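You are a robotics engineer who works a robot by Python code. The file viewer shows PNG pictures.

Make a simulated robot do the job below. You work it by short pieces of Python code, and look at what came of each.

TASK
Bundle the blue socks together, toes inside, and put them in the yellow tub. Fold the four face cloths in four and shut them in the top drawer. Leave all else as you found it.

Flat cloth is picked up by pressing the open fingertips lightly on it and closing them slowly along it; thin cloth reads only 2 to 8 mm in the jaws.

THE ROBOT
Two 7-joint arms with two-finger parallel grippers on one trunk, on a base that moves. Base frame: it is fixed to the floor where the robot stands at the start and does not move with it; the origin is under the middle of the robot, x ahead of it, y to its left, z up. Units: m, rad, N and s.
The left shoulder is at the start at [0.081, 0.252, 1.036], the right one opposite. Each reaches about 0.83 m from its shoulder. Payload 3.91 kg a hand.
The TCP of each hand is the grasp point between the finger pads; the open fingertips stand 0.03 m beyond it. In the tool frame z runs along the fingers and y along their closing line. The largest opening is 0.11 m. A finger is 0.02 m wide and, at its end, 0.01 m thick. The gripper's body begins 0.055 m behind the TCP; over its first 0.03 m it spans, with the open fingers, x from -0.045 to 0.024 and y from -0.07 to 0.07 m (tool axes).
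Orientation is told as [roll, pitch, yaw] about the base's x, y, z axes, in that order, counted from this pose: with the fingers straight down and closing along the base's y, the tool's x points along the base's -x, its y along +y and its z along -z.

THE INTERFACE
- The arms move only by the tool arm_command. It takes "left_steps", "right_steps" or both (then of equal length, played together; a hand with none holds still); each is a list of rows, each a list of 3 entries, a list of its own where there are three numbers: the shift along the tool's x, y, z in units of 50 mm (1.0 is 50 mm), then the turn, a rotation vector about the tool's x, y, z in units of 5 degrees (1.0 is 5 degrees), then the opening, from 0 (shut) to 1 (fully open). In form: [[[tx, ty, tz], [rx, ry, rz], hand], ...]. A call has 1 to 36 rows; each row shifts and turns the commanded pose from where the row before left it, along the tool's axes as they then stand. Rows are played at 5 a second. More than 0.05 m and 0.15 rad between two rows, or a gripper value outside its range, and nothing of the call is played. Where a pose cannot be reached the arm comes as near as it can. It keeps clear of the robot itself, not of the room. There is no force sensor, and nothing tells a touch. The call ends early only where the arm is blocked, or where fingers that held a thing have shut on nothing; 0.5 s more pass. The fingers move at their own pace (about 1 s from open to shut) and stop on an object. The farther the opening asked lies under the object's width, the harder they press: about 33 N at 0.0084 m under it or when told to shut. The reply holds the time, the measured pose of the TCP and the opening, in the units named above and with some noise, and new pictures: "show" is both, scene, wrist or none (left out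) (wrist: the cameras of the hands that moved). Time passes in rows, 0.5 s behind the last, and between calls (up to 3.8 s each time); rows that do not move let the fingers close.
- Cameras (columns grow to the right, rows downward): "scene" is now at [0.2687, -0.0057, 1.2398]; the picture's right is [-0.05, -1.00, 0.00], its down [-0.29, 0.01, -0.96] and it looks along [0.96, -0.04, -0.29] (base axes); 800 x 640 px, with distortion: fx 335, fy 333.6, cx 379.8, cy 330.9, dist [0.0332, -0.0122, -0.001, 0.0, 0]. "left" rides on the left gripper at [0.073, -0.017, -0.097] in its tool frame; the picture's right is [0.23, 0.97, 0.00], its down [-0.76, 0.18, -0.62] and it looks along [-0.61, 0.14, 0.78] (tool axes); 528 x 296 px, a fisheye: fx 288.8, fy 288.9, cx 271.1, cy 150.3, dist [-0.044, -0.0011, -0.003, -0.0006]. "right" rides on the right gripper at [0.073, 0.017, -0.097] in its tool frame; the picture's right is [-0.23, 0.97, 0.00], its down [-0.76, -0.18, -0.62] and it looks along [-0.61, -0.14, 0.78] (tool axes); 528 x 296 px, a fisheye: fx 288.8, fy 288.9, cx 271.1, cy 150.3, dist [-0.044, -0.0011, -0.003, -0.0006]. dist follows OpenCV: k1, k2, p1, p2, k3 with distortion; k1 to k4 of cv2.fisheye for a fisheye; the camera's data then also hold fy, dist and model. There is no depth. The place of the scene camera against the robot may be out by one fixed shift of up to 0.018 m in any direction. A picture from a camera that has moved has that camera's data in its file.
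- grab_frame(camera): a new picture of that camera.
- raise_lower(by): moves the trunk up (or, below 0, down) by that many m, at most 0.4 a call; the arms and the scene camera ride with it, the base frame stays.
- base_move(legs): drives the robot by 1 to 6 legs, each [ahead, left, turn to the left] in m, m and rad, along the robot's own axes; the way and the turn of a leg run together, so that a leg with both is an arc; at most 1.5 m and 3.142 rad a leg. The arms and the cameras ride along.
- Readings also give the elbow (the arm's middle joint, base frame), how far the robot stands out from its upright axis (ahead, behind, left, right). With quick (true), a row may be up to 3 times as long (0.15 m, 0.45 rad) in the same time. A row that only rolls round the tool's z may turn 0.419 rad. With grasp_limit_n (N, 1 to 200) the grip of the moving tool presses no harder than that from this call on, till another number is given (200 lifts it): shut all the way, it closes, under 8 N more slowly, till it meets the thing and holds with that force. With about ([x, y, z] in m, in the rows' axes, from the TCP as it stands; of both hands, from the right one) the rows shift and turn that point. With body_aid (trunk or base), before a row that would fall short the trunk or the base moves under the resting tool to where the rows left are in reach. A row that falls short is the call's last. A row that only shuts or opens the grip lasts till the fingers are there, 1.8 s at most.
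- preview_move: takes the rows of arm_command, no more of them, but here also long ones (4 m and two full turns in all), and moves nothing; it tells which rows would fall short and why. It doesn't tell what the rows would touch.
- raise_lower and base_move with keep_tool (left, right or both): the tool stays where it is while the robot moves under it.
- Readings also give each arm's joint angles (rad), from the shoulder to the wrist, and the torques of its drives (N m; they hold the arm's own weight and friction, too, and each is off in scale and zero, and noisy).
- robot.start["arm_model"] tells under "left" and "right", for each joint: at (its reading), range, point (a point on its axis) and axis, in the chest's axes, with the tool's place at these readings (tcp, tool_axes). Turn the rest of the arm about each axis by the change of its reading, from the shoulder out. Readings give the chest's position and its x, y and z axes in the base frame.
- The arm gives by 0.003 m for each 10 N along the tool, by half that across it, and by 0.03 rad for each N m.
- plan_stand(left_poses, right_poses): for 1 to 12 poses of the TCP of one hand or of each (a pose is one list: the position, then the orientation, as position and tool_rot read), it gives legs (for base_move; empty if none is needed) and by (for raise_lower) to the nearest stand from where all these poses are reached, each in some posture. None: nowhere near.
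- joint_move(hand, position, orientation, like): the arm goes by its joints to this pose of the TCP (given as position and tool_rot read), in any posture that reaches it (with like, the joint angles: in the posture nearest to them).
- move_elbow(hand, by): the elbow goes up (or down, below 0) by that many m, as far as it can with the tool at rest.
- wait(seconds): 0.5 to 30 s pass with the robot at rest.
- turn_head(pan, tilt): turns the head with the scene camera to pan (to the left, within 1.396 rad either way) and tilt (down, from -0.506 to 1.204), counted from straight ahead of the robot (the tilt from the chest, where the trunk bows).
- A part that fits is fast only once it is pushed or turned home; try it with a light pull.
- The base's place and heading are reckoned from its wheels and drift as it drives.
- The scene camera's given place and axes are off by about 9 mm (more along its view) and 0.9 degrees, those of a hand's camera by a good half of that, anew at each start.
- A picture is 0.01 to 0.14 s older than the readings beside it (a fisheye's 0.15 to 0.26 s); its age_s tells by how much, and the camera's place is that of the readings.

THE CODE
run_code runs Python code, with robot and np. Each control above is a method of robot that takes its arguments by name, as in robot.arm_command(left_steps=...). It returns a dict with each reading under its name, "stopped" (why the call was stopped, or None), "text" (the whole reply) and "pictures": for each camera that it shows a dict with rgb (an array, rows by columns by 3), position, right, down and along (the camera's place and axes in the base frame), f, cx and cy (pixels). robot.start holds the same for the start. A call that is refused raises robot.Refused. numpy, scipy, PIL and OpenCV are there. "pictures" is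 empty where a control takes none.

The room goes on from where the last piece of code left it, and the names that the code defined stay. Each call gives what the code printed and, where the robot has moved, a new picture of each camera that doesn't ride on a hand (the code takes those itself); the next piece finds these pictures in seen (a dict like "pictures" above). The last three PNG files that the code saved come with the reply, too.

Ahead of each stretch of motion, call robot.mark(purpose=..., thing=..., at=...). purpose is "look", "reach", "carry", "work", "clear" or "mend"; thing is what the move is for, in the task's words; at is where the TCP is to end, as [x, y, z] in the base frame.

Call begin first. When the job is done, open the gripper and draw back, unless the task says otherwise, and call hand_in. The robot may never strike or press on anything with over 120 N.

Request:
begin()

```text
The code runs in /workdir/runs/start0.
t: 0.0
left_position: [0.5566, 0.2197, 0.8863]
left_tool_rot: [0.002, -0.007, -0.005]
left_gripper_width: 0.11
left_joint angles: [1.876, 0.644, -1.04, 1.658, 1.356, -1.934, 0.908]
left_joint torques: [18.02, 2.48, 6.88, 1.13, 0.12, -0.03, 0.13]
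left_elbow: [0.3561, 0.4311, 0.9719]
right_position: [0.5141, -0.3086, 0.9306]
right_tool_rot: [0.003, -0.003, -0.002]
right_gripper_width: 0.11
right_joint angles: [2.354, 0.986, -1.571, 1.805, 1.712, -1.696, 0.829]
right_joint torques: [14.83, -1.0, 7.64, -1.91, 0.12, 0.02, 0.07]
right_elbow: [0.2859, -0.513, 1.076]
trunk travel left (down, up): [-0.297, 0.217]
robot x, y, heading: [0.0035, 0.0017, -0.003]
stands out: [0.61, 0.32, 0.51, 0.58]
chest position: [0.0646, -0.0001, 1.0473]
chest axes: [[0.8314, 0.0, -0.5557], [0.0, 1.0, 0.0], [0.5557, 0.0, 0.8314]]
head pan, tilt: [-0.045, 0.295]
at 0 s; pictures: scene
```

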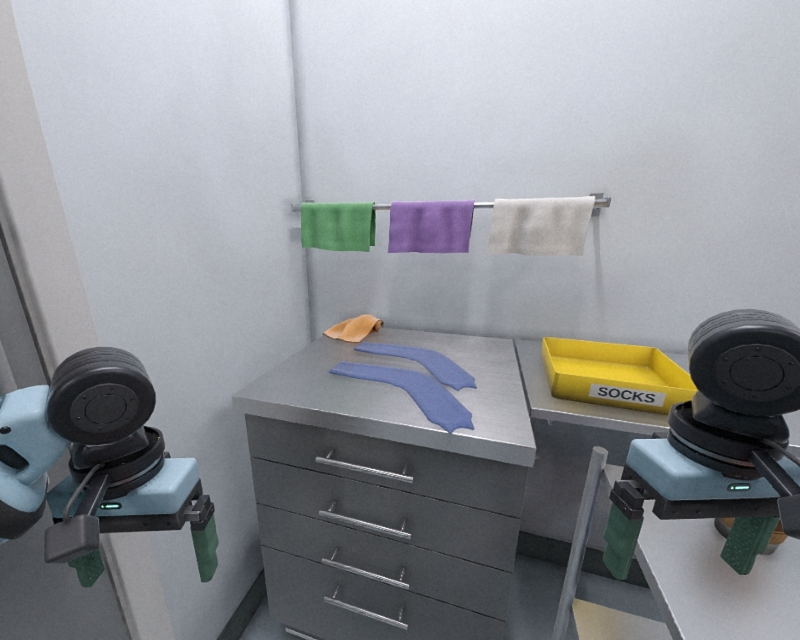

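```python
import json, cv2
from PIL import Image
print(robot.start.keys())
print(robot.start['arm_model'])
p=robot.start['pictures']['scene']
print({k:v for k,v in p.items() if k!='rgb'})
im=Image.fromarray(p['rgb'])
im.crop((220,170,720,470)).resize((1500,900),Image.LANCZOS).save('a.png')
print([m for m in dir(robot) if not m.startswith('_')])
l=robot.grab_frame(camera='left'); r=robot.grab_frame(camera='right')
print(l.keys(), l['text'])
Image.fromarray(np.vstack([l['pictures']['left']['rgb'], r['pictures']['right']['rgb']])).save('b.png')
```

```text
dict_keys(['stopped', 'text', 't', 'left_position', 'left_tool_rot', 'left_gripper_width', 'left_joint angles', 'left_joint torques', 'left_elbow', 'right_position', 'right_tool_rot', 'right_gripper_width', 'right_joint angles', 'right_joint torques', 'right_elbow', 'trunk travel left (down, up)', 'robot x, y, heading', 'stands out', 'chest position', 'chest axes', 'head pan, tilt', 'pictures', 'arm_model'])
{'left': {'at': [1.87658, 0.64333, -1.04074, 1.65824, 1.35577, -1.93452, 0.90757], 'range': [[-1.15192, 2.96706], [-0.40143, 2.56563], [-2.56563, 2.56563], [0.03491, 2.51327], [-2.86234, 2.86234], [-2.00713, 2.00713], [-3.00197, 3.00197]], 'point': [[0.02, 0.182, 0.0], [0.02, 0.252, 0.0], [0.0962, 0.3119, 0.024], [0.2842, 0.4309, 0.0993], [0.3347, 0.3743, 0.1686], [0.3918, 0.2197, 0.2969], [0.4227, 0.2197, 0.2514]], 'axis': [[0.0, -1.0, 0.0], [-0.3011, 0.0, 0.9536], [-0.763, -0.5998, -0.2409], [0.5489, -0.4045, -0.7315], [-0.2734, 0.7401, -0.6144], [-0.6546, -0.6112, -0.445], [-0.5615, -0.0011, 0.8275]], 'slides': [False, False, False, False, False, False, False], 'tcp': [0.4985, 0.2199, 0.1397], 'tool_axes': [[-0.8275, 0.0056, -0.5615], [0.0041, 1.0, 0.0041], [0.5615, 0.0011, -0.8275]]}, 'right': {'at': [2.35375, 0.98646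, -1.57149, 1.80467, 1.71269, -1.69698, 0.82921], 'range': [[-1.15192, 2.96706], [-0.40143, 2.56563], [-2.56563, 2.56563], [0.03491, 2.51327], [-2.86234, 2.86234], [-2.00713, 2.00713], [-3.00197, 3.00197]], 'point': [[0.02, -0.182, 0.0], [0.02, -0.252, 0.0], [0.059, -0.3353, 0.0389], [0.1679, -0.513, 0.1472], [0.2311, -0.4618, 0.2099], [0.3324, -0.3093, 0.3106], [0.3631, -0.3091, 0.265]], 'axis': [[0.0, -1.0, 0.0], [0.7054, 0.0, -0.7088], [0.3911, -0.834, 0.3892], [-0.705, 0.0004, 0.7092], [0.4849, 0.7299, 0.4817], [0.612, -0.6767, 0.4093], [0.5587, 0.0038, -0.8293]], 'slides': [False, False, False, False, False, False, False], 'tcp': [0.4386, -0.3086, 0.153], 'tool_axes': [[-0.8293, 0.0017, -0.5587], [-0.0007, 1.0, 0.0041], [0.5587, 0.0038, -0.8293]]}}
{'position': array([ 0.2687, -0.0057,  1.2398]), 'right': array([-0.0459, -0.9989,  0.    ]), 'down': array([-0.2912,  0.0134, -0.9566]), 'along': array([ 0.9556, -0.0439, -0.2915]), 'f': 335.0, 'cx': 379.8, 'cy': 330.9, 'fy': 333.6, 'dist': array([ 0.0332, -0.0122, -0.001 ,  0.    ,  0.    ]), 'model': 'radial', 'age_s': 0.029}
['Refused', 'start']
dict_keys(['stopped', 'text', 'taken', 'pictures']) taken
at 0 s; pictures: a.png, b.png
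```

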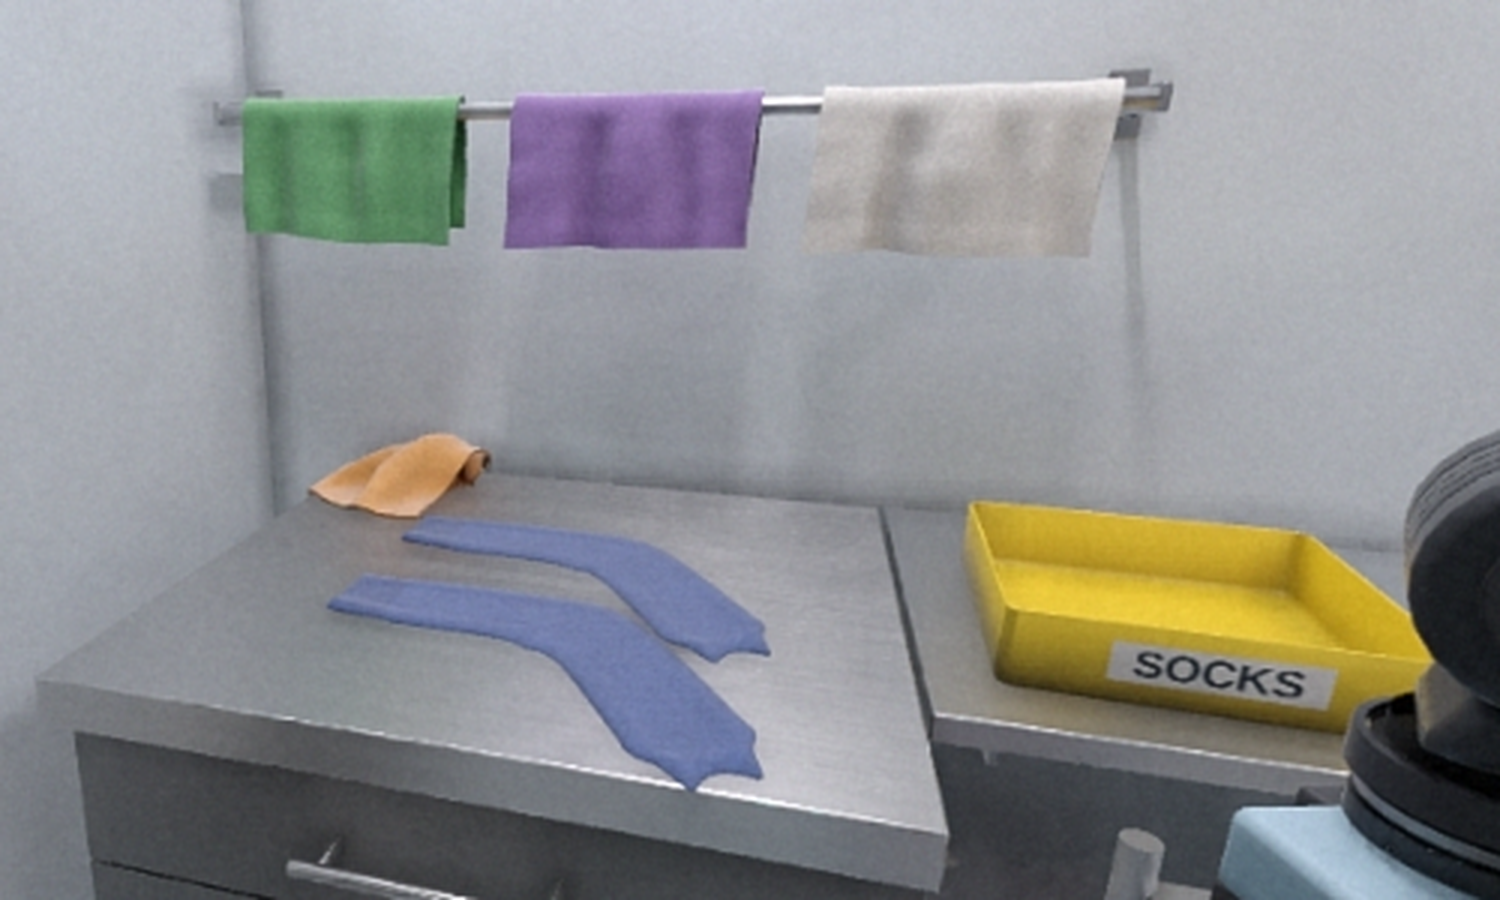

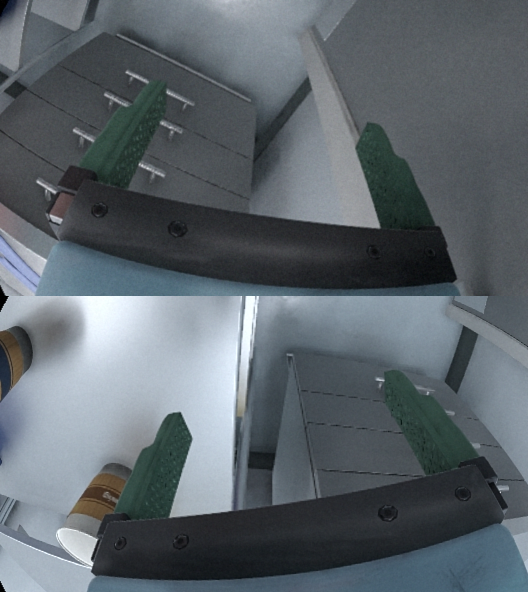

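```python
from scipy.spatial.transform import Rotation as Rot
from PIL import ImageDraw
np.set_printoptions(precision=4,suppress=True,linewidth=160)
def Kmat(p): return np.array([[p['f'],0,p['cx']],[0,p.get('fy',p['f']),p['cy']],[0,0,1.]])
def Rcam(p):
    R=np.array([p['right'],p['down'],p['along']],float).T
    u,s,vt=np.linalg.svd(R); return u@vt
def rays(p,uv):
    uv=np.array(uv,float).reshape(-1,1,2)
    if p['model']=='radial': n=cv2.undistortPoints(uv,Kmat(p),np.array(p['dist'],float))
    else: n=cv2.fisheye.undistortPoints(uv,Kmat(p),np.array(p['dist'],float))
    n=n.reshape(-1,2); d=np.c_[n,np.ones(len(n))]@Rcam(p).T
    return d/np.linalg.norm(d,axis=1)[:,None]
def onz(p,uv,z):
    d=rays(p,uv); o=np.array(p['position']); t=(z-o[2])/d[:,2]
    return o+d*t[:,None]
def onplane(p,uv,n,c):
    d=rays(p,uv); o=np.array(p['position']); n=np.array(n,float); t=(c-o@n)/(d@n)
    return o+d*t[:,None]
def proj(p,X):
    X=np.array(X,float).reshape(-1,3); Xc=(X-p['position'])@Rcam(p)
    if p['model']=='radial': uv,_=cv2.projectPoints(Xc,np.zeros(3),np.zeros(3),Kmat(p),np.array(p['dist'],float))
    else: uv,_=cv2.fisheye.projectPoints(Xc.reshape(-1,1,3),np.zeros(3),np.zeros(3),Kmat(p),np.array(p['dist'],float))
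    return uv.reshape(-1,2)
def tri(obs):
    A=np.zeros((3,3));b=np.zeros(3);L=[]
    for p,uv in obs:
        d=rays(p,uv)[0];o=np.array(p['position']);M=np.eye(3)-np.outer(d,d);A+=M;b+=M@o;L.append((M,o))
    X=np.linalg.solve(A,b); return X,[round(float(np.linalg.norm(M@(X-o))),4) for M,o in L]
def crop(p,box,s,name,grid=20,pts=None):
    im=Image.fromarray(p['rgb']).crop(box).resize((int((box[2]-box[0])*s),int((box[3]-box[1])*s)),Image.BICUBIC)
    d=ImageDraw.Draw(im)
    if grid:
        for x in range(-(-box[0]//grid)*grid,box[2],grid):
            X=(x+.5-box[0])*s; d.line([(X,0),(X,8)],fill='red'); d.text((X+2,8),str(x),fill='red')
        for y in range(-(-box[1]//grid)*grid,box[3],grid):
            Y=(y+.5-box[1])*s; d.line([(0,Y),(8,Y)],fill='red'); d.text((10,Y-4),str(y),fill='red')
    if pts is not None:
        for u,v in pts:
            X=(u+.5-box[0])*s;Y=(v+.5-box[1])*s; d.ellipse([X-3,Y-3,X+3,Y+3],outline='red')
    im.save(name)
P0=robot.start['pictures']['scene']; L0=l['pictures']['left']; R0=r['pictures']['right']
print({k:v for k,v in L0.items() if k!='rgb'})
robot.mark(purpose='look',thing='room for the base, right of the drawers',at=[0.5141,-0.3086,0.9306])
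a=robot.turn_head(pan=-0.6,tilt=0.8); P1=a['pictures']['scene']; print(a['text'])
Image.fromarray(P1['rgb']).save('a.png')
a=robot.turn_head(pan=0.45,tilt=0.8); P2=a['pictures']['scene']
```

```text
{'position': array([0.4827, 0.2036, 0.9826]), 'right': array([-0.2209,  0.9753, -0.    ]), 'down': array([0.7587, 0.1719, 0.6283]), 'along': array([ 0.6129,  0.1388, -0.7779]), 'f': 288.8, 'cx': 271.1, 'cy': 150.3, 'fy': 288.9, 'dist': array([-0.044 , -0.0011, -0.003 , -0.0006]), 'model': 'fisheye', 'age_s': 0.179}
t: 1.4
left_position: [0.5566, 0.2197, 0.8863]
left_tool_rot: [0.002, -0.007, -0.005]
left_gripper_width: 0.11
left_joint angles: [1.876, 0.644, -1.04, 1.658, 1.356, -1.934, 0.908]
left_joint torques: [17.85, 2.55, 7.14, 1.24, 0.12, -0.07, 0.11]
left_elbow: [0.3561, 0.4311, 0.9719]
right_position: [0.5141, -0.3086, 0.9306]
right_tool_rot: [0.003, -0.003, -0.002]
right_gripper_width: 0.11
right_joint angles: [2.354, 0.986, -1.571, 1.805, 1.712, -1.696, 0.829]
right_joint torques: [14.71, -0.84, 7.67, -2.39, 0.07, 0.01, 0.05]
right_elbow: [0.2859, -0.513, 1.076]
trunk travel left (down, up): [-0.297, 0.217]
robot x, y, heading: [0.0035, 0.0017, -0.003]
stands out: [0.61, 0.32, 0.51, 0.58]
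chest position: [0.0646, -0.0001, 1.0473]
chest axes: [[0.8314, 0.0, -0.5557], [0.0, 1.0, 0.0], [0.5557, 0.0, 0.8314]]
head pan, tilt: [-0.6, 0.799]
at 3 s; pictures: scene, a.png
```

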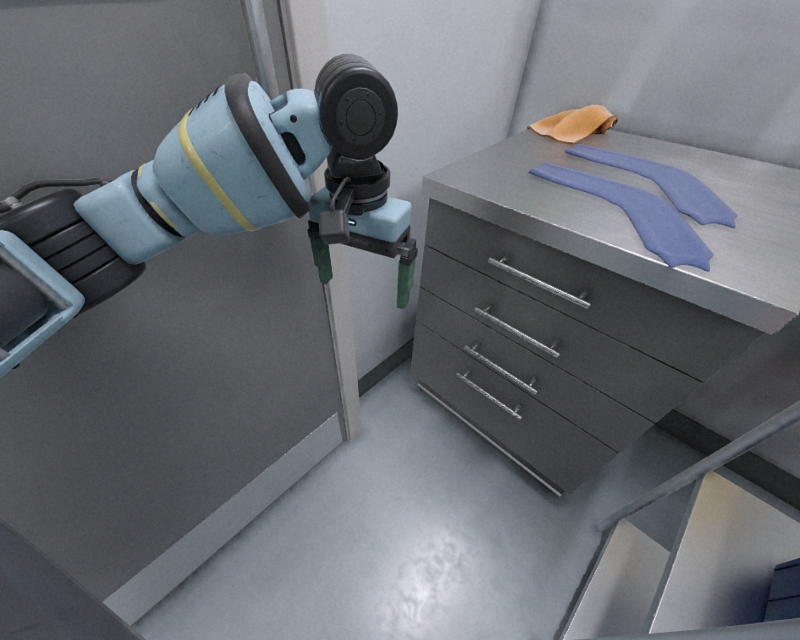

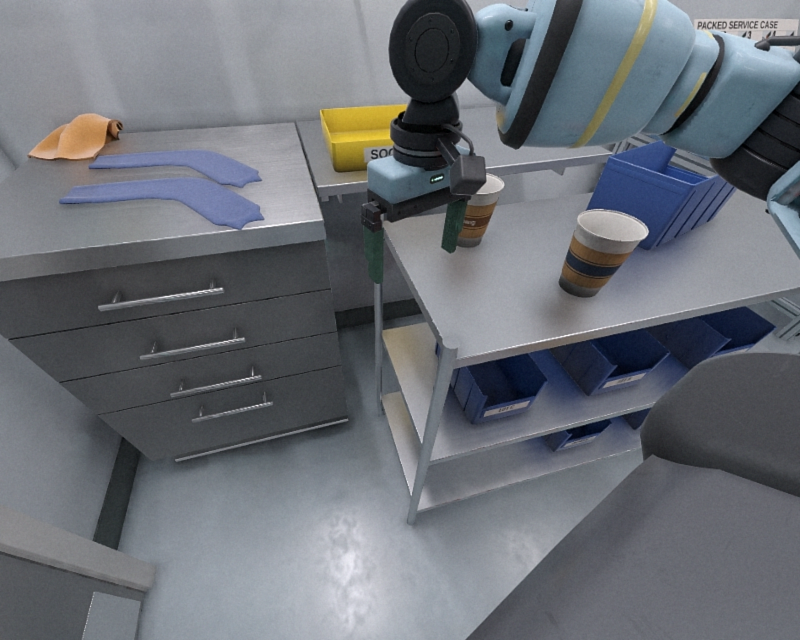

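```python
print('P1',P1['position'],'P2',P2['position'])
print('door bottom',onz(P2,[(345,441),(135,622),(357,437)],0))
print('wall base',onz(P2,[(360,395),(411,357)],0))
print('cab bottom P2',onz(P2,[(417,387),(562,497)],0))
print('cab bottom P1',onz(P1,[(175,461),(349,421)],0))
print('trolley legs P1',onz(P1,[(411,523),(380,413),(640,450)],0))
print('trolley leg P2',onz(P2,[(601,527)],0))
print('back wall base',onz(P1,[(340,328),(372,322)],0))
print('door frame P1',onz(P1,[(152,588),(118,548),(138,462)],0))
crop(P0,(220,300,560,640),3,'a.png')
crop(R0,(240,20,528,240),4,'b.png')
crop(L0,(0,10,300,290),4,'c.png')
```

```text
P1 [ 0.2302 -0.0578  1.1819] P2 [0.238  0.0443 1.1819]
door bottom [[0.7    0.4103 0.    ]
 [0.0254 0.6567 0.    ]
 [0.7332 0.3777 0.    ]]
wall base [[0.9017 0.455  0.    ]
 [1.1836 0.3415 0.    ]]
cab bottom P2 [[ 1.0414  0.2568  0.    ]
 [ 0.843  -0.3286  0.    ]]
cab bottom P1 [[ 1.0553  0.2537  0.    ]
 [ 0.8404 -0.331   0.    ]]
trolley legs P1 [[ 0.426  -0.3107  0.    ]
 [ 0.801  -0.4503  0.    ]
 [ 0.1499 -1.1405  0.    ]]
trolley leg P2 [[ 0.8027 -0.4439  0.    ]]
back wall base [[ 1.3058 -0.5561  0.    ]
 [ 1.2517 -0.7107  0.    ]]
door frame P1 [[0.7092 0.3816 0.    ]
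 [0.8709 0.4475 0.    ]
 [1.1252 0.36   0.    ]]
at 3 s; pictures: a.png, b.png, c.png
```

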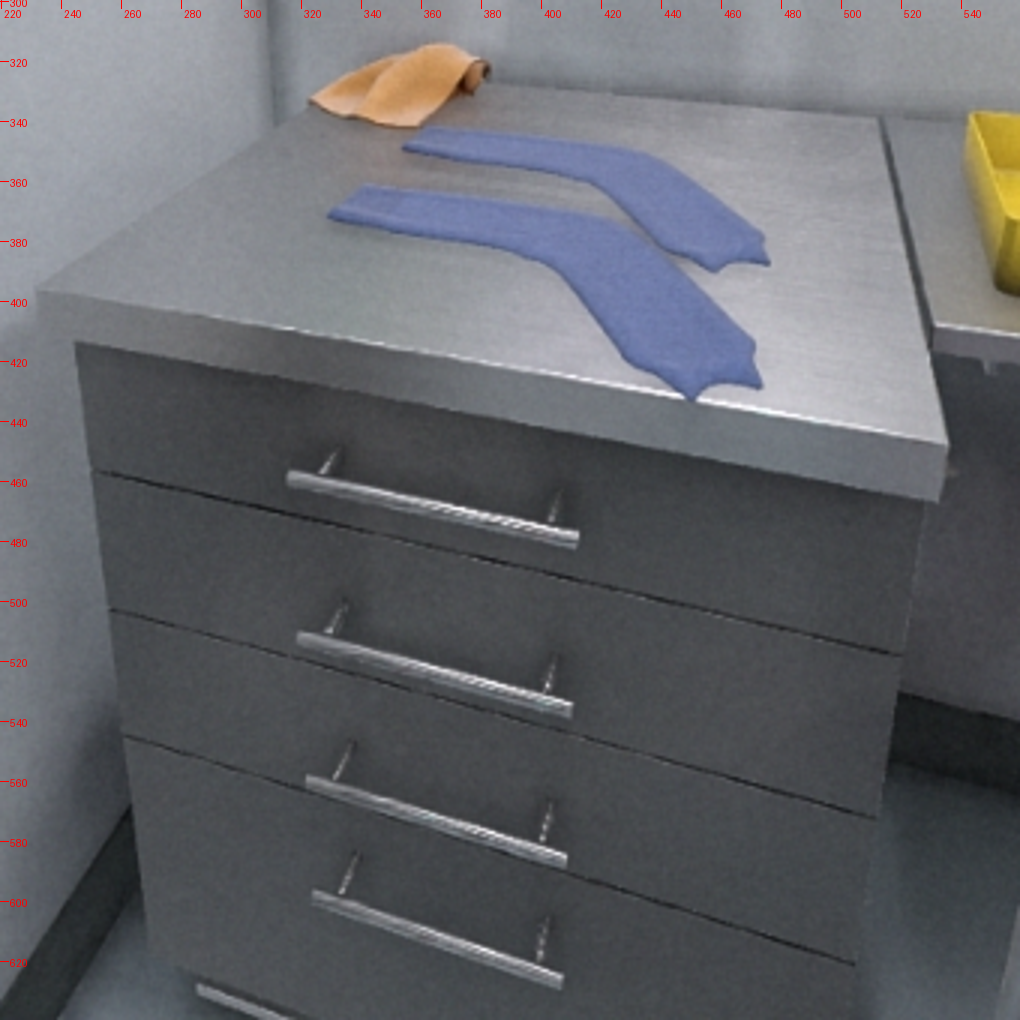

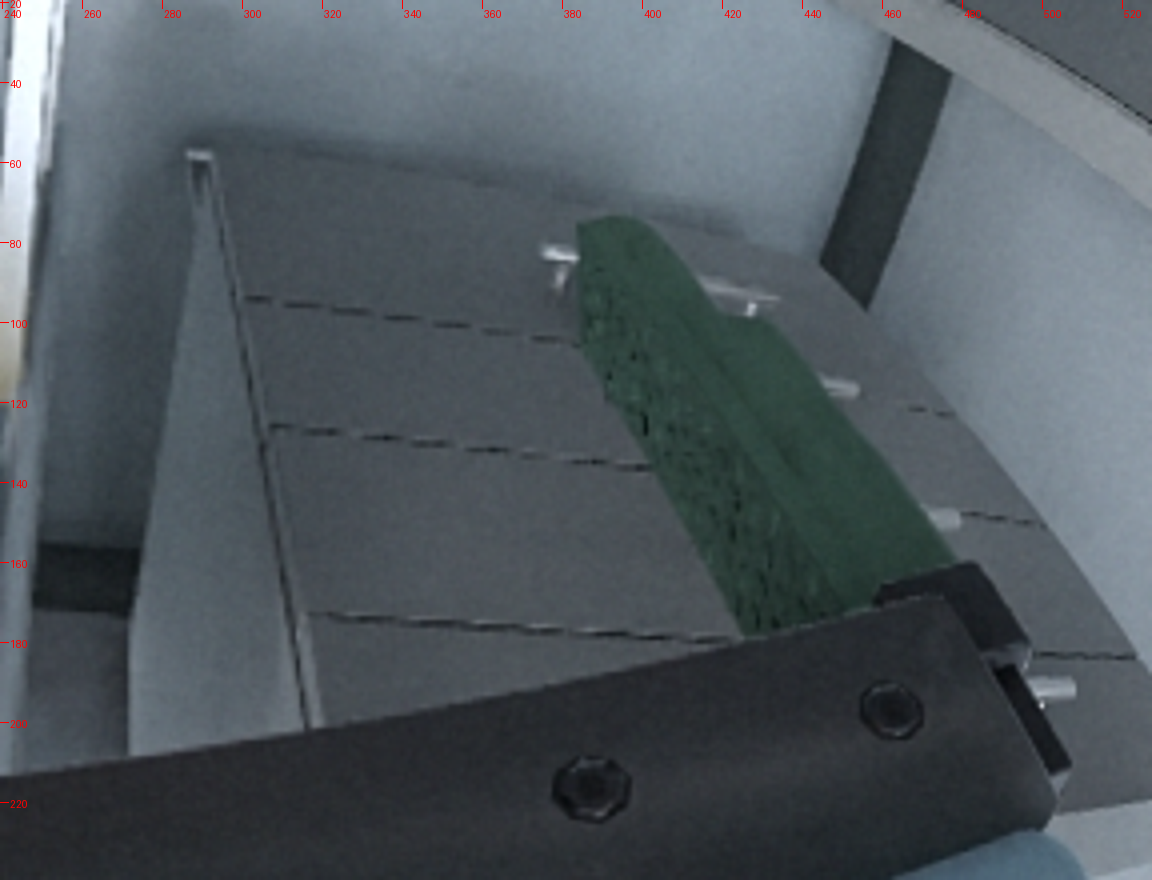

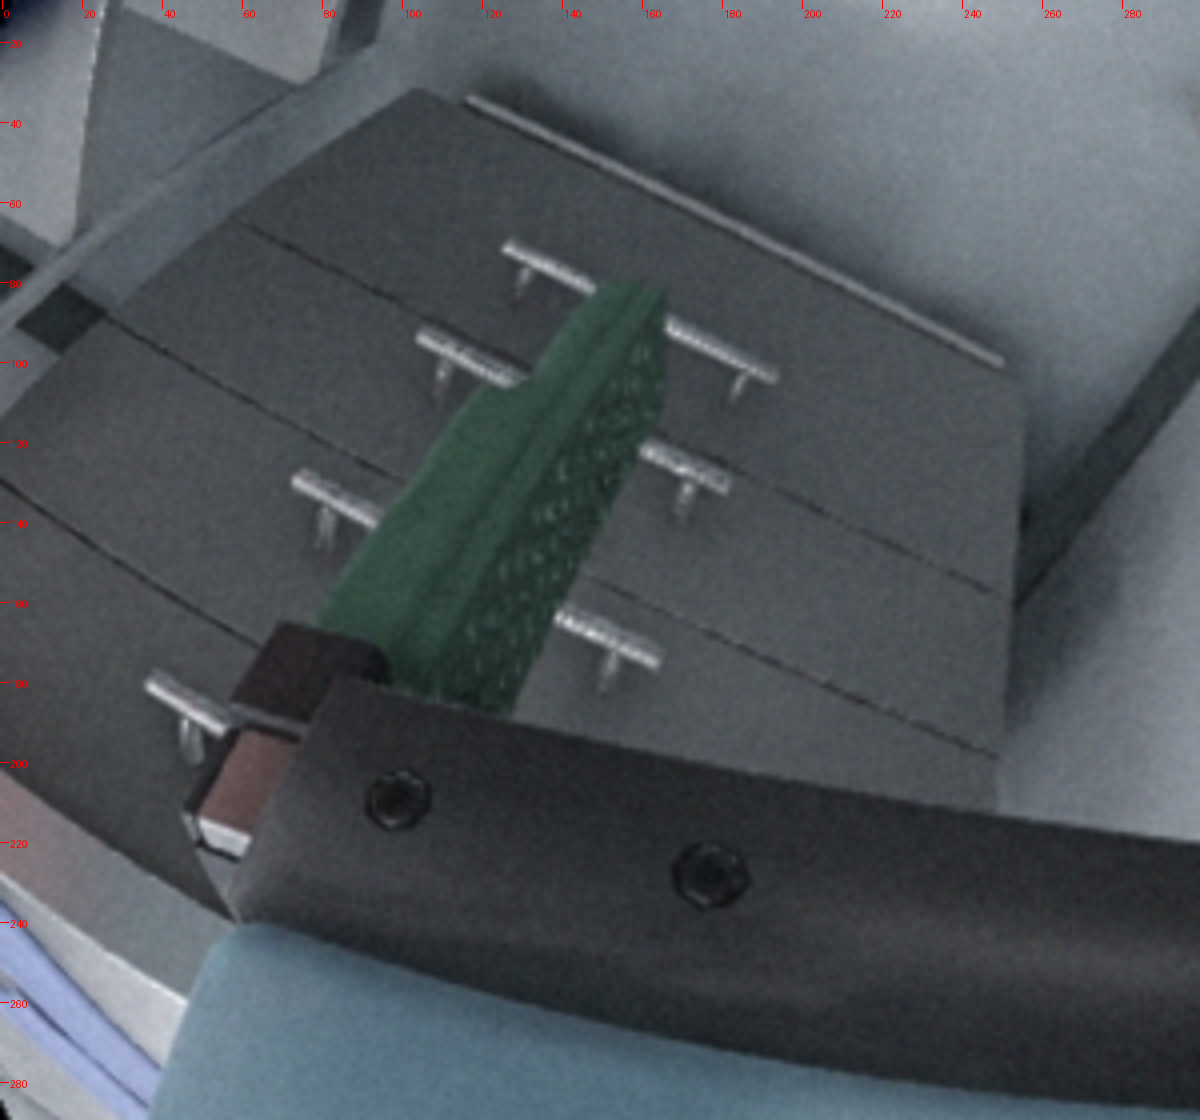

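```python
H={'h1R':[(P0,(412,479)),(L0,(36.5,180)),(P1,(223,290)),(P2,(590,306))],
'h1L':[(P0,(315.5,458.5)),(R0,(508,191)),(P1,(99,308)),(P2,(489,261))],
'h2R':[(P0,(410,536)),(L0,(73,129))],
'h2L':[(P0,(319,512)),(L0,(164.5,174.5)),(R0,(479,149))],
'h3R':[(P0,(408,586)),(L0,(104,93.5))],
'h3L':[(P0,(321.5,559)),(L0,(181.5,130.5)),(R0,(454,116.5))],
'h4R':[(P0,(407,626)),(L0,(125,71)),(R0,(375,82))],
'h4L':[(P0,(324,598)),(L0,(193.5,103.5)),(R0,(434,94))],
'd1R':[(P0,(520,517.5)),(R0,(317,173))],
'd1L':[(P0,(250,456)),(R0,(524,183.5))],
'topFL':[(P0,(232,396)),(P2,(423,178))],
'topFR':[(P0,(535,447)),(P1,(324,222))],
}
for k,v in H.items(): print(k,*tri(v))
for z in [0.76,0.78,0.8,0.82]:
    print(z,onz(P0,[(232,396),(535,447),(513,338.5),(385,327)],z)[:,:2].tolist())
```

```text
h1R [ 0.8022 -0.0949  0.775 ] [0.0028, 0.0159, 0.0076, 0.0074]
h1L [0.8726 0.0988 0.773 ] [0.004, 0.0167, 0.0089, 0.0059]
h2R [ 0.7938 -0.0912  0.637 ] [0.0064, 0.0064]
h2L [0.863  0.0957 0.631 ] [0.0116, 0.0061, 0.0057]
h3R [ 0.7917 -0.0891  0.5068] [0.0051, 0.0051]
h3L [0.8599 0.0956 0.4999] [0.0118, 0.0068, 0.0052]
h4R [ 0.7936 -0.093   0.3822] [0.0068, 0.002, 0.0049]
h4L [0.8608 0.0952 0.3795] [0.0104, 0.005, 0.0055]
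d1R [ 0.7542 -0.2901  0.7151] [0.0075, 0.0075]
d1L [0.9966 0.2885 0.6824] [0.0099, 0.0099]
topFL [0.9096 0.2705 0.9068] [0.0004, 0.0004]
topFR [ 0.7343 -0.2848  0.8936] [0.0014, 0.0014]
0.76 [[1.1929618960126909, 0.39303497992433567], [0.91223257920733, -0.3899714458764323], [1.6939358980208605, -0.6777219753173974], [1.9089095462066896, -0.10765601478129391]]
0.78 [[1.1544349307766473, 0.3764140970596281], [0.8854075446426226, -0.3739534614714122], [1.6345263149437093, -0.6497093877676935], [1.8405389940513461, -0.10340607669120246]]
0.8 [[1.1159079655406032, 0.3597932141949204], [0.8585825100779152, -0.35793547706639206], [1.5751167318665578, -0.6216968002179895], [1.7721684418960026, -0.09915613860111101]]
0.82 [[1.0773810003045596, 0.3431723313302129], [0.831757475513208, -0.341917492661372], [1.5157071487894067, -0.5936842126682856], [1.7037978897406594, -0.09490620051101957]]
at 3 s; pictures: none, as the robot has not moved
```

```python
for z in [0.88,0.9,0.92]:
    print(z,np.round(onz(P0,[(232,396),(535,447),(513,338.5),(385,327),(531,408)],z)[:,:2],3).tolist())
    print('  P1',np.round(onz(P1,[(324,222),(297,122)],z)[:,:2],3).tolist(),' P2',np.round(onz(P2,[(423,178)],z)[:,:2],3).tolist())
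def topdown(p,z,org,ang,xr,yr,res=0.001,name=None,grid=0.05,pts=None):
    # local frame: u along heading ang (up in picture), v to left
    c,s=np.cos(ang),np.sin(ang)
    us=np.arange(xr[1],xr[0],-res); vs=np.arange(yr[1],yr[0],-res)
    U,V=np.meshgrid(us,vs,indexing='ij')
    X=np.stack([org[0]+c*U-s*V,org[1]+s*U+c*V,np.full_like(U,z)],-1).reshape(-1,3)
    Xc=(X-p['position'])@Rcam(p); x=Xc[:,0]/Xc[:,2]; y=Xc[:,1]/Xc[:,2]; r2=x*x+y*y; d=p['dist']
    if p['model']=='radial':
        k=1+d[0]*r2+d[1]*r2**2+d[4]*r2**3
        xd=x*k+2*d[2]*x*y+d[3]*(r2+2*x*x); yd=y*k+d[2]*(r2+2*y*y)+2*d[3]*x*y; bad=(r2>3)|(Xc[:,2]<=0)
    else:
        rr=np.sqrt(r2)+1e-12; th=np.arctan(rr); thd=th*(1+d[0]*th**2+d[1]*th**4+d[2]*th**6+d[3]*th**8); xd=x*thd/rr; yd=y*thd/rr; bad=Xc[:,2]<=0
    mu=(p['f']*xd+p['cx']); mv=(p.get('fy',p['f'])*yd+p['cy']); mu[bad]=-10
    out=cv2.remap(np.ascontiguousarray(p['rgb']),mu.reshape(U.shape).astype(np.float32),mv.reshape(U.shape).astype(np.float32),cv2.INTER_CUBIC)
    if name:
        im=Image.fromarray(out); d=ImageDraw.Draw(im,'RGBA')
        for u in np.arange(np.ceil(xr[0]/grid)*grid,xr[1],grid):
            Y=(xr[1]-u)/res; d.line([(0,Y),(im.width,Y)],fill=(255,0,0,60)); d.text((2,Y),'%.2f'%u,fill=(255,0,0,255))
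        for v in np.arange(np.ceil(yr[0]/grid)*grid,yr[1],grid):
            Xx=(yr[1]-v)/res; d.line([(Xx,0),(Xx,im.height)],fill=(255,0,0,60)); d.text((Xx+2,2),'%.2f'%v,fill=(255,0,0,255))
        if pts is not None:
            for u,v in pts:
                Y=(xr[1]-u)/res;Xx=(yr[1]-v)/res; d.ellipse([Xx-3,Y-3,Xx+3,Y+3],outline=(0,255,0,255))
        im.save(name)
    return out
topdown(P0,0.9,(0,0),-0.335,(0.6,1.5),(-0.5,0.8),0.001,'a.png')
topdown(P1,0.0,(0,0),-0.335,(-0.3,1.5),(-0.9,0.9),0.002,'b.png',grid=0.1)
topdown(P2,0.0,(0,0),-0.335,(-0.3,1.5),(-0.9,0.9),0.002,'c.png',grid=0.1);
```

```text
0.88 [[0.962, 0.293], [0.751, -0.294], [1.337, -0.51], [1.499, -0.082], [0.88, -0.349]]
  P1 [[0.76, -0.297], [1.365, -0.525]]  P2 [[0.974, 0.292]]
0.9 [[0.923, 0.277], [0.724, -0.278], [1.278, -0.482], [1.43, -0.078], [0.846, -0.33]]
  P1 [[0.725, -0.281], [1.29, -0.494]]  P2 [[0.925, 0.275]]
0.92 [[0.885, 0.26], [0.698, -0.262], [1.219, -0.454], [1.362, -0.074], [0.812, -0.311]]
  P1 [[0.689, -0.266], [1.215, -0.463]]  P2 [[0.877, 0.259]]
at 3 s; pictures: a.png, b.png, c.png
```

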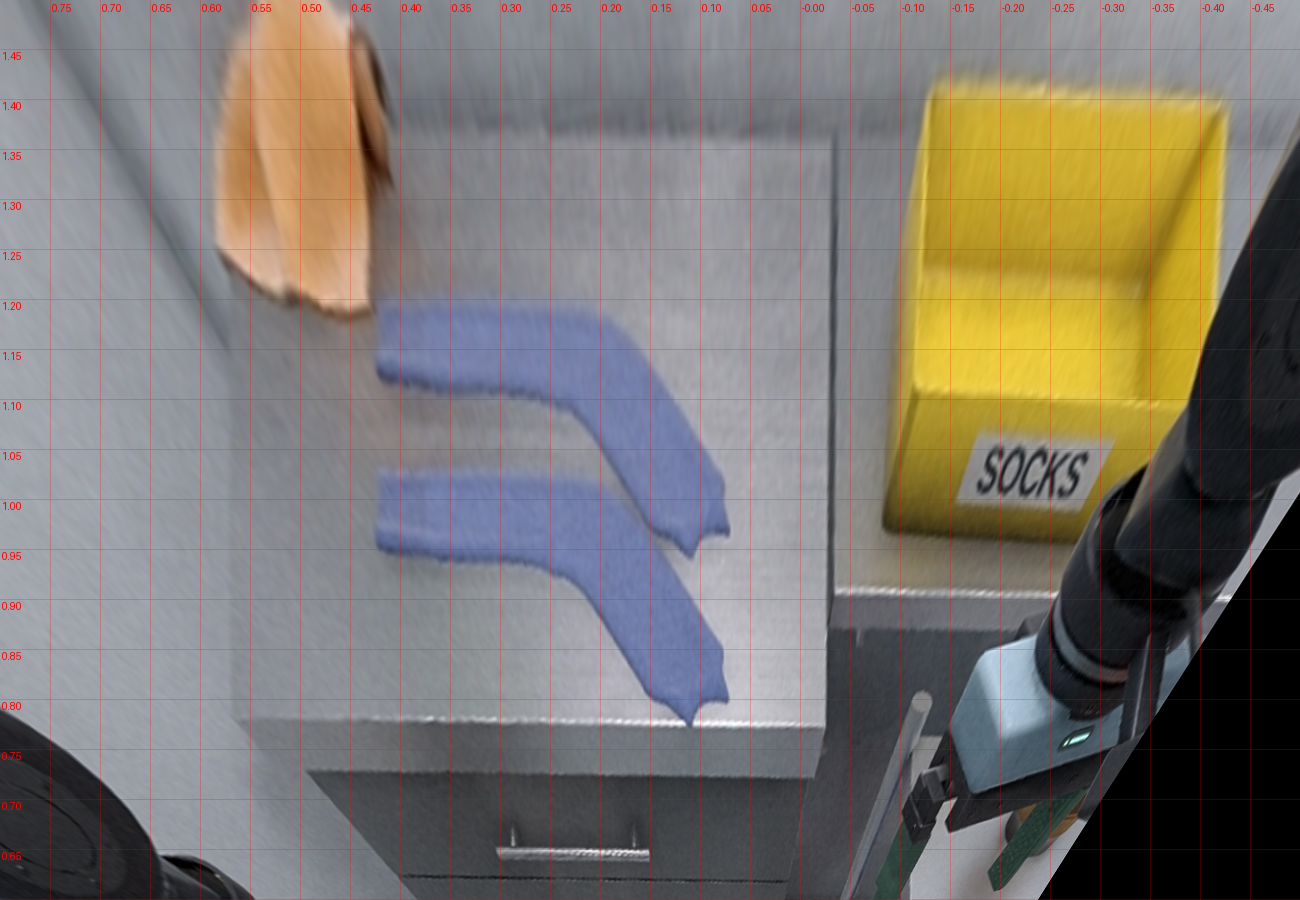

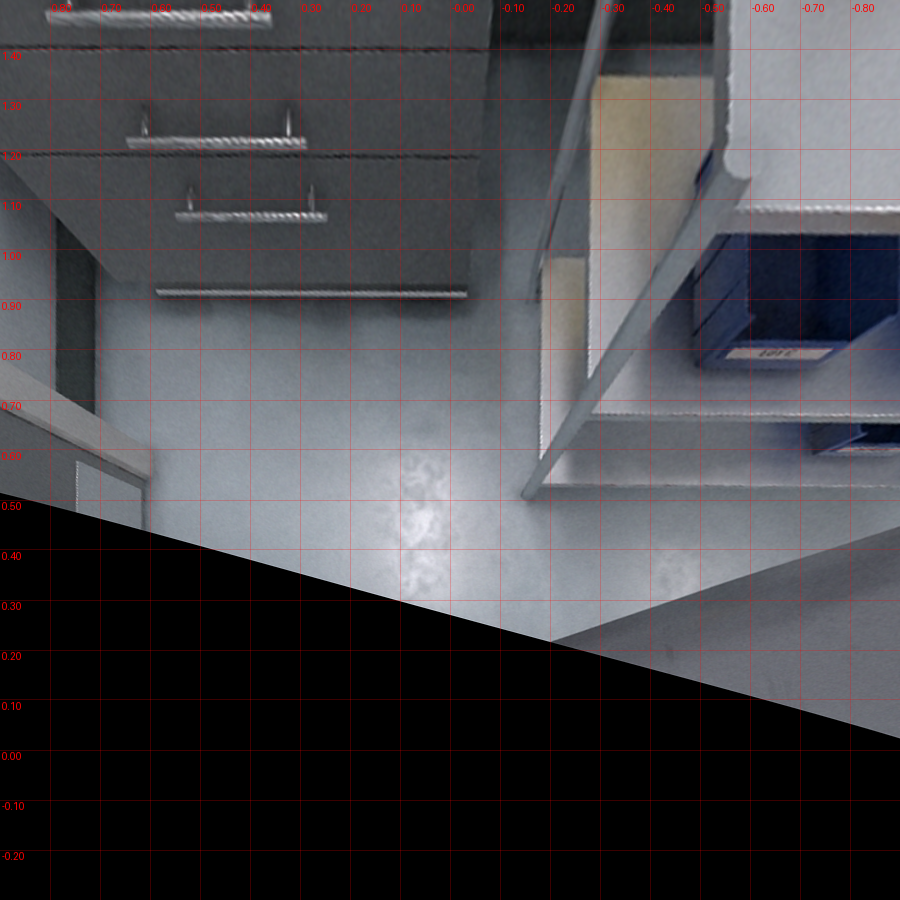

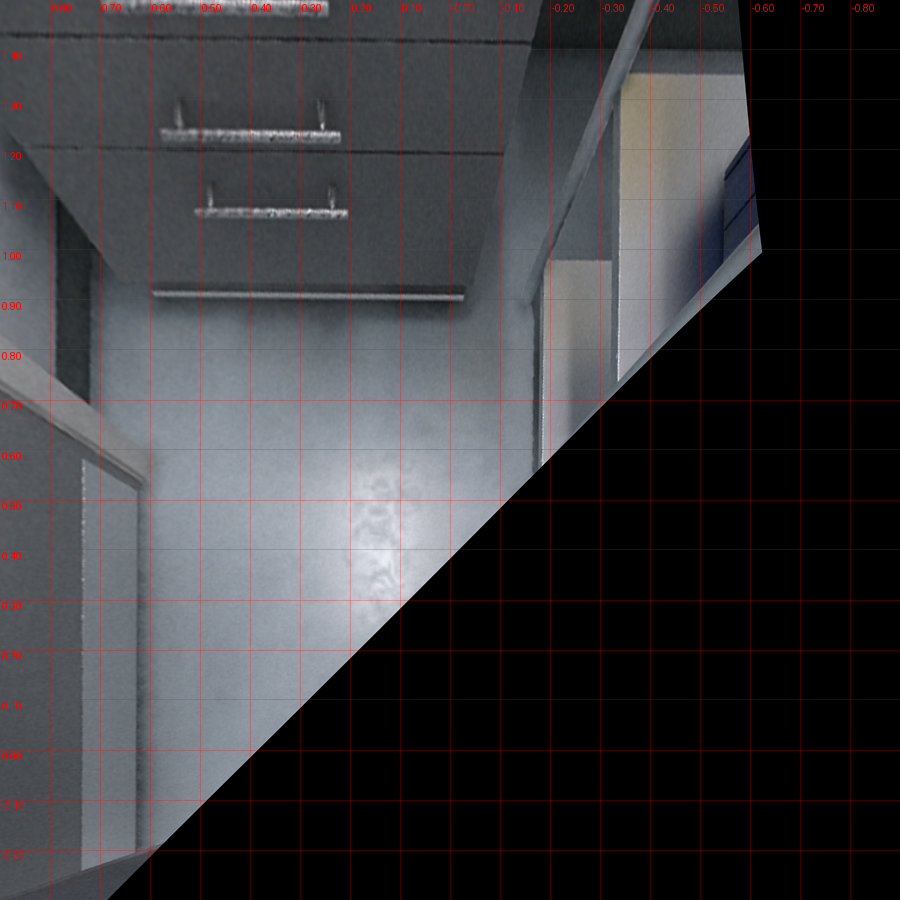

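```python
ANG=-0.338
def toR(X):
    X=np.array(X,float); c,s=np.cos(ANG),np.sin(ANG); Y=X.copy(); Y[...,0]=c*X[...,0]+s*X[...,1]; Y[...,1]=-s*X[...,0]+c*X[...,1]; return Y
def toB(X):
    X=np.array(X,float); c,s=np.cos(ANG),np.sin(ANG); Y=X.copy(); Y[...,0]=c*X[...,0]-s*X[...,1]; Y[...,1]=s*X[...,0]+c*X[...,1]; return Y
nU=toB([1,0,0])
for u in (1.27,1.30):
    print(u); print(toR(onplane(P0,[(301,203),(375,203),(302,247),(370,251),(391,202),(474,201),(388,253),(469,253),(495,199),(594,196),(488,254),(583,255),(608,202),(293,207)],nU,u)))
robot.mark(purpose='look',thing='my base in the gap before the drawers',at=[0.5141,-0.3086,0.9306])
a=robot.turn_head(pan=0.0,tilt=1.2); P3=a['pictures']['scene']; print(P3['position'],P3['along'])
topdown(P3,0.0,(0,0),ANG,(-0.5,1.3),(-0.9,0.9),0.002,'c.png',grid=0.1);
```

```text
1.27
[[ 1.27    0.648   1.3169]
 [ 1.27    0.4036  1.3127]
 [ 1.27    0.6553  1.1824]
 [ 1.27    0.4205  1.1742]
 [ 1.27    0.3547  1.3144]
 [ 1.27    0.1211  1.3114]
 [ 1.27    0.3626  1.1693]
 [ 1.27    0.1231  1.1734]
 [ 1.27    0.0674  1.3149]
 [ 1.27   -0.1633  1.3144]
 [ 1.27    0.0714  1.1714]
 [ 1.27   -0.1628  1.1721]
 [ 1.27   -0.1957  1.2996]
 [ 1.27    0.6773  1.3055]]
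1.3
[[ 1.3     0.6646  1.3192]
 [ 1.3     0.4131  1.3148]
 [ 1.3     0.6722  1.1807]
 [ 1.3     0.4305  1.1723]
 [ 1.3     0.3627  1.3166]
 [ 1.3     0.1222  1.3135]
 [ 1.3     0.3709  1.1672]
 [ 1.3     0.1243  1.1714]
 [ 1.3     0.0669  1.3171]
 [ 1.3    -0.1706  1.3167]
 [ 1.3     0.0711  1.1694]
 [ 1.3    -0.1701  1.1701]
 [ 1.3    -0.204   1.3014]
 [ 1.3     0.6949  1.3074]]
[ 0.2131 -0.0001  1.1476] [ 0.3624 -0.0003 -0.932 ]
at 4 s; pictures: scene, c.png
```

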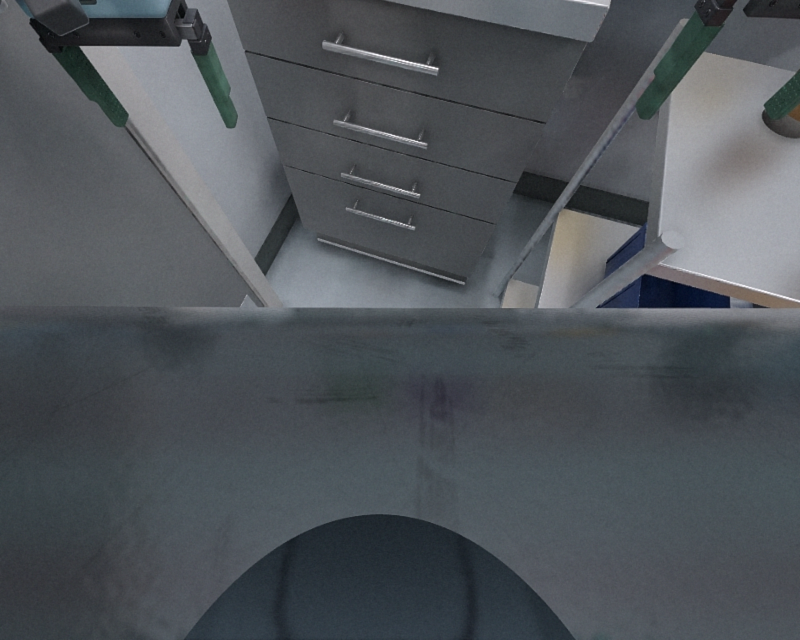

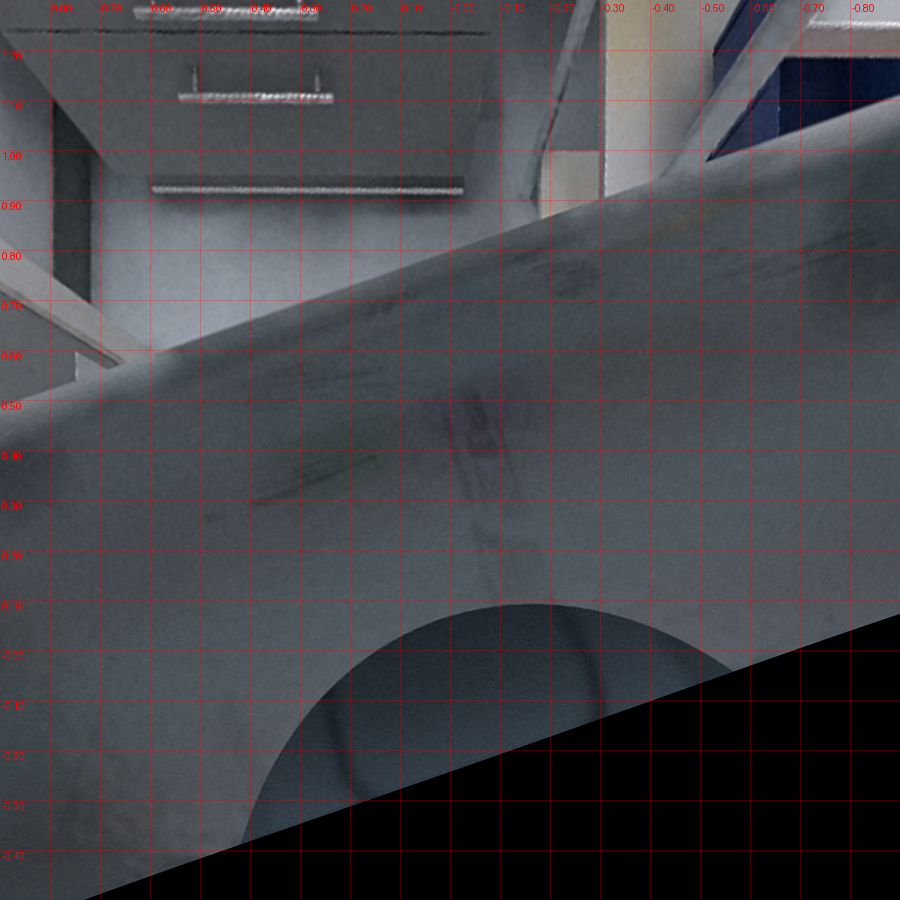

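```python
AM=robot.start['arm_model']
S=dict(a)
R_REF=np.diag([-1.,1,-1])
def rpy2R(rpy): return Rot.from_euler('xyz',rpy).as_matrix()@R_REF
def R2rpy(R): return Rot.from_matrix(R@R_REF.T).as_euler('xyz')
def fk(h,q):
    m=AM[h]; R=np.eye(3); t=np.zeros(3); pts=[]; axs=[]
    for i in range(7):
        p=np.array(m['point'][i]); ax=np.array(m['axis'][i]); ax=ax/np.linalg.norm(ax)
        pts.append(R@p+t); axs.append(R@ax)
        Ri=Rot.from_rotvec(ax*(q[i]-m['at'][i])).as_matrix()
        t=R@(p-Ri@p)+t; R=R@Ri
    return R@np.array(m['tcp'])+t, R@np.array(m['tool_axes']).T, np.array(pts), np.array(axs)
def chest(s): return np.array(s['chest position']), np.array(s['chest axes']).T
c,Rc=chest(S)
for h in ('left','right'):
    p,R,pts,axs=fk(h,S[h+'_joint angles']); print(c+Rc@p,R2rpy(Rc@R)); print(toR(c+pts@Rc.T))
def RR(pitch=0,yaw=0,roll=0):
    # tool orientation in room frame: spin 'roll' about fingers, tilt fingers forward by pitch, then yaw (deg)
    return Rot.from_euler('z',yaw,degrees=True).as_matrix()@Rot.from_euler('y',-pitch,degrees=True).as_matrix()@Rot.from_euler('z',roll,degrees=True).as_matrix()@R_REF
RZ=lambda a: Rot.from_euler('z',a).as_matrix()
def pose(pR,R): return list(map(float,toB(pR)))+list(map(float,R2rpy(RZ(ANG)@R)))
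t=robot.preview_move(left_steps=[[[-2,0,-2],[0,0,0],1]]); print(t)
for nm,Lp,Rp in [('socks',[pose([1.16,0.41,0.93],RR()),pose([0.98,0.41,0.93],RR())],[pose([0.99,0.11,0.93],RR()),pose([0.82,0.11,0.93],RR())]),
   ('purple',[pose([1.29,0.34,1.18],RR(120,0,90))],[pose([1.29,0.14,1.18],RR(120,0,-90))]),
   ('green',[pose([1.29,0.63,1.18],RR(120,10,90))],[pose([1.29,0.44,1.18],RR(120,20,-90))]),
   ('orange',[pose([1.25,0.5,0.93],RR(30))],None)]:
    try:
        t=robot.plan_stand(left_poses=Lp,right_poses=Rp) if Rp else robot.plan_stand(left_poses=Lp); print(nm,t['text'])
    except robot.Refused as e: print(nm,e)
```

```text
[0.5568 0.2201 0.8864] [ 0.0002 -0.0069 -0.0043]
[[ 0.0163  0.1985  1.0362]
 [-0.0069  0.2646  1.0362]
 [ 0.0455  0.3466  1.0138]
 [ 0.1929  0.5246  0.9718]
 [ 0.2876  0.498   1.0014]
 [ 0.451   0.3918  1.0764]
 [ 0.4514  0.3919  1.0214]]
[ 0.5145 -0.3083  0.931 ] [ 0.0042 -0.0055 -0.0008]
[[ 0.137  -0.1449  1.0362]
 [ 0.1602 -0.2109  1.0362]
 [ 0.2389 -0.2715  1.0469]
 [ 0.44   -0.3891  1.0765]
 [ 0.5054 -0.3118  1.0935]
 [ 0.5869 -0.1214  1.1211]
 [ 0.5871 -0.1211  1.0661]]
{'stopped': None, 'text': 'every row is in reach', 'every row is in reach': '', 'pictures': {}}
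socks legs: [[0.6, 0.075, 0.0], [0.0, 0.0, -0.524]]
by: 0.0
purple legs: [[0.6, 0.0, 0.0], [0.0, 0.0, -0.262]]
by: 0.0
green legs: [[0.6, 0.075, 0.0]]
by: -0.1
orange legs: [[0.6, 0.0, 0.0], [0.0, 0.0, -0.524]]
by: 0.0
at 4 s; pictures: scene
```

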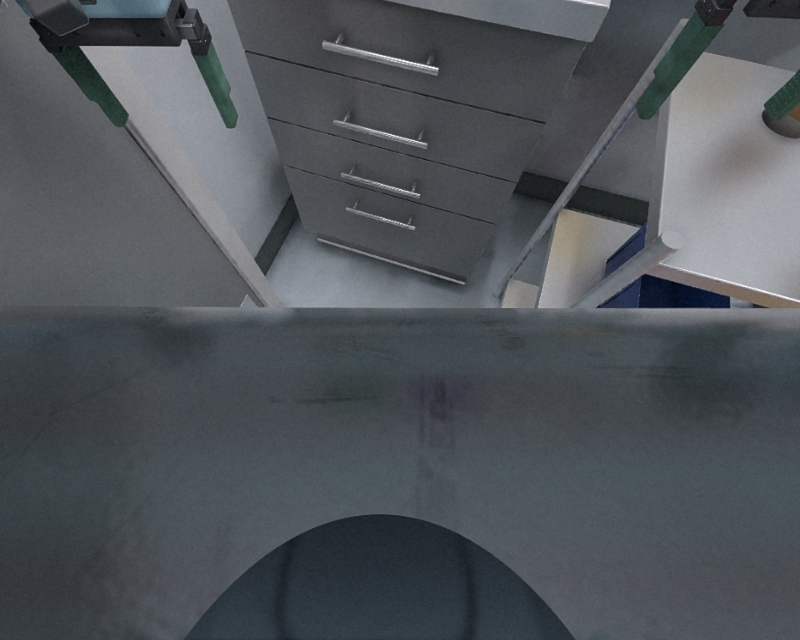

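```python
robot.mark(purpose='look',thing='door beside the left arm',at=[0.5566,0.2197,0.8863])
a=robot.turn_head(pan=0.8,tilt=0.25); P4=a['pictures']['scene']; print(P4['position'],P4['along'])
crop(P2,(200,0,360,200),5,'a.png')
```

```text
[0.2318 0.0883 1.2457] [ 0.6755  0.6953 -0.2455]
at 6 s; pictures: scene, a.png
```

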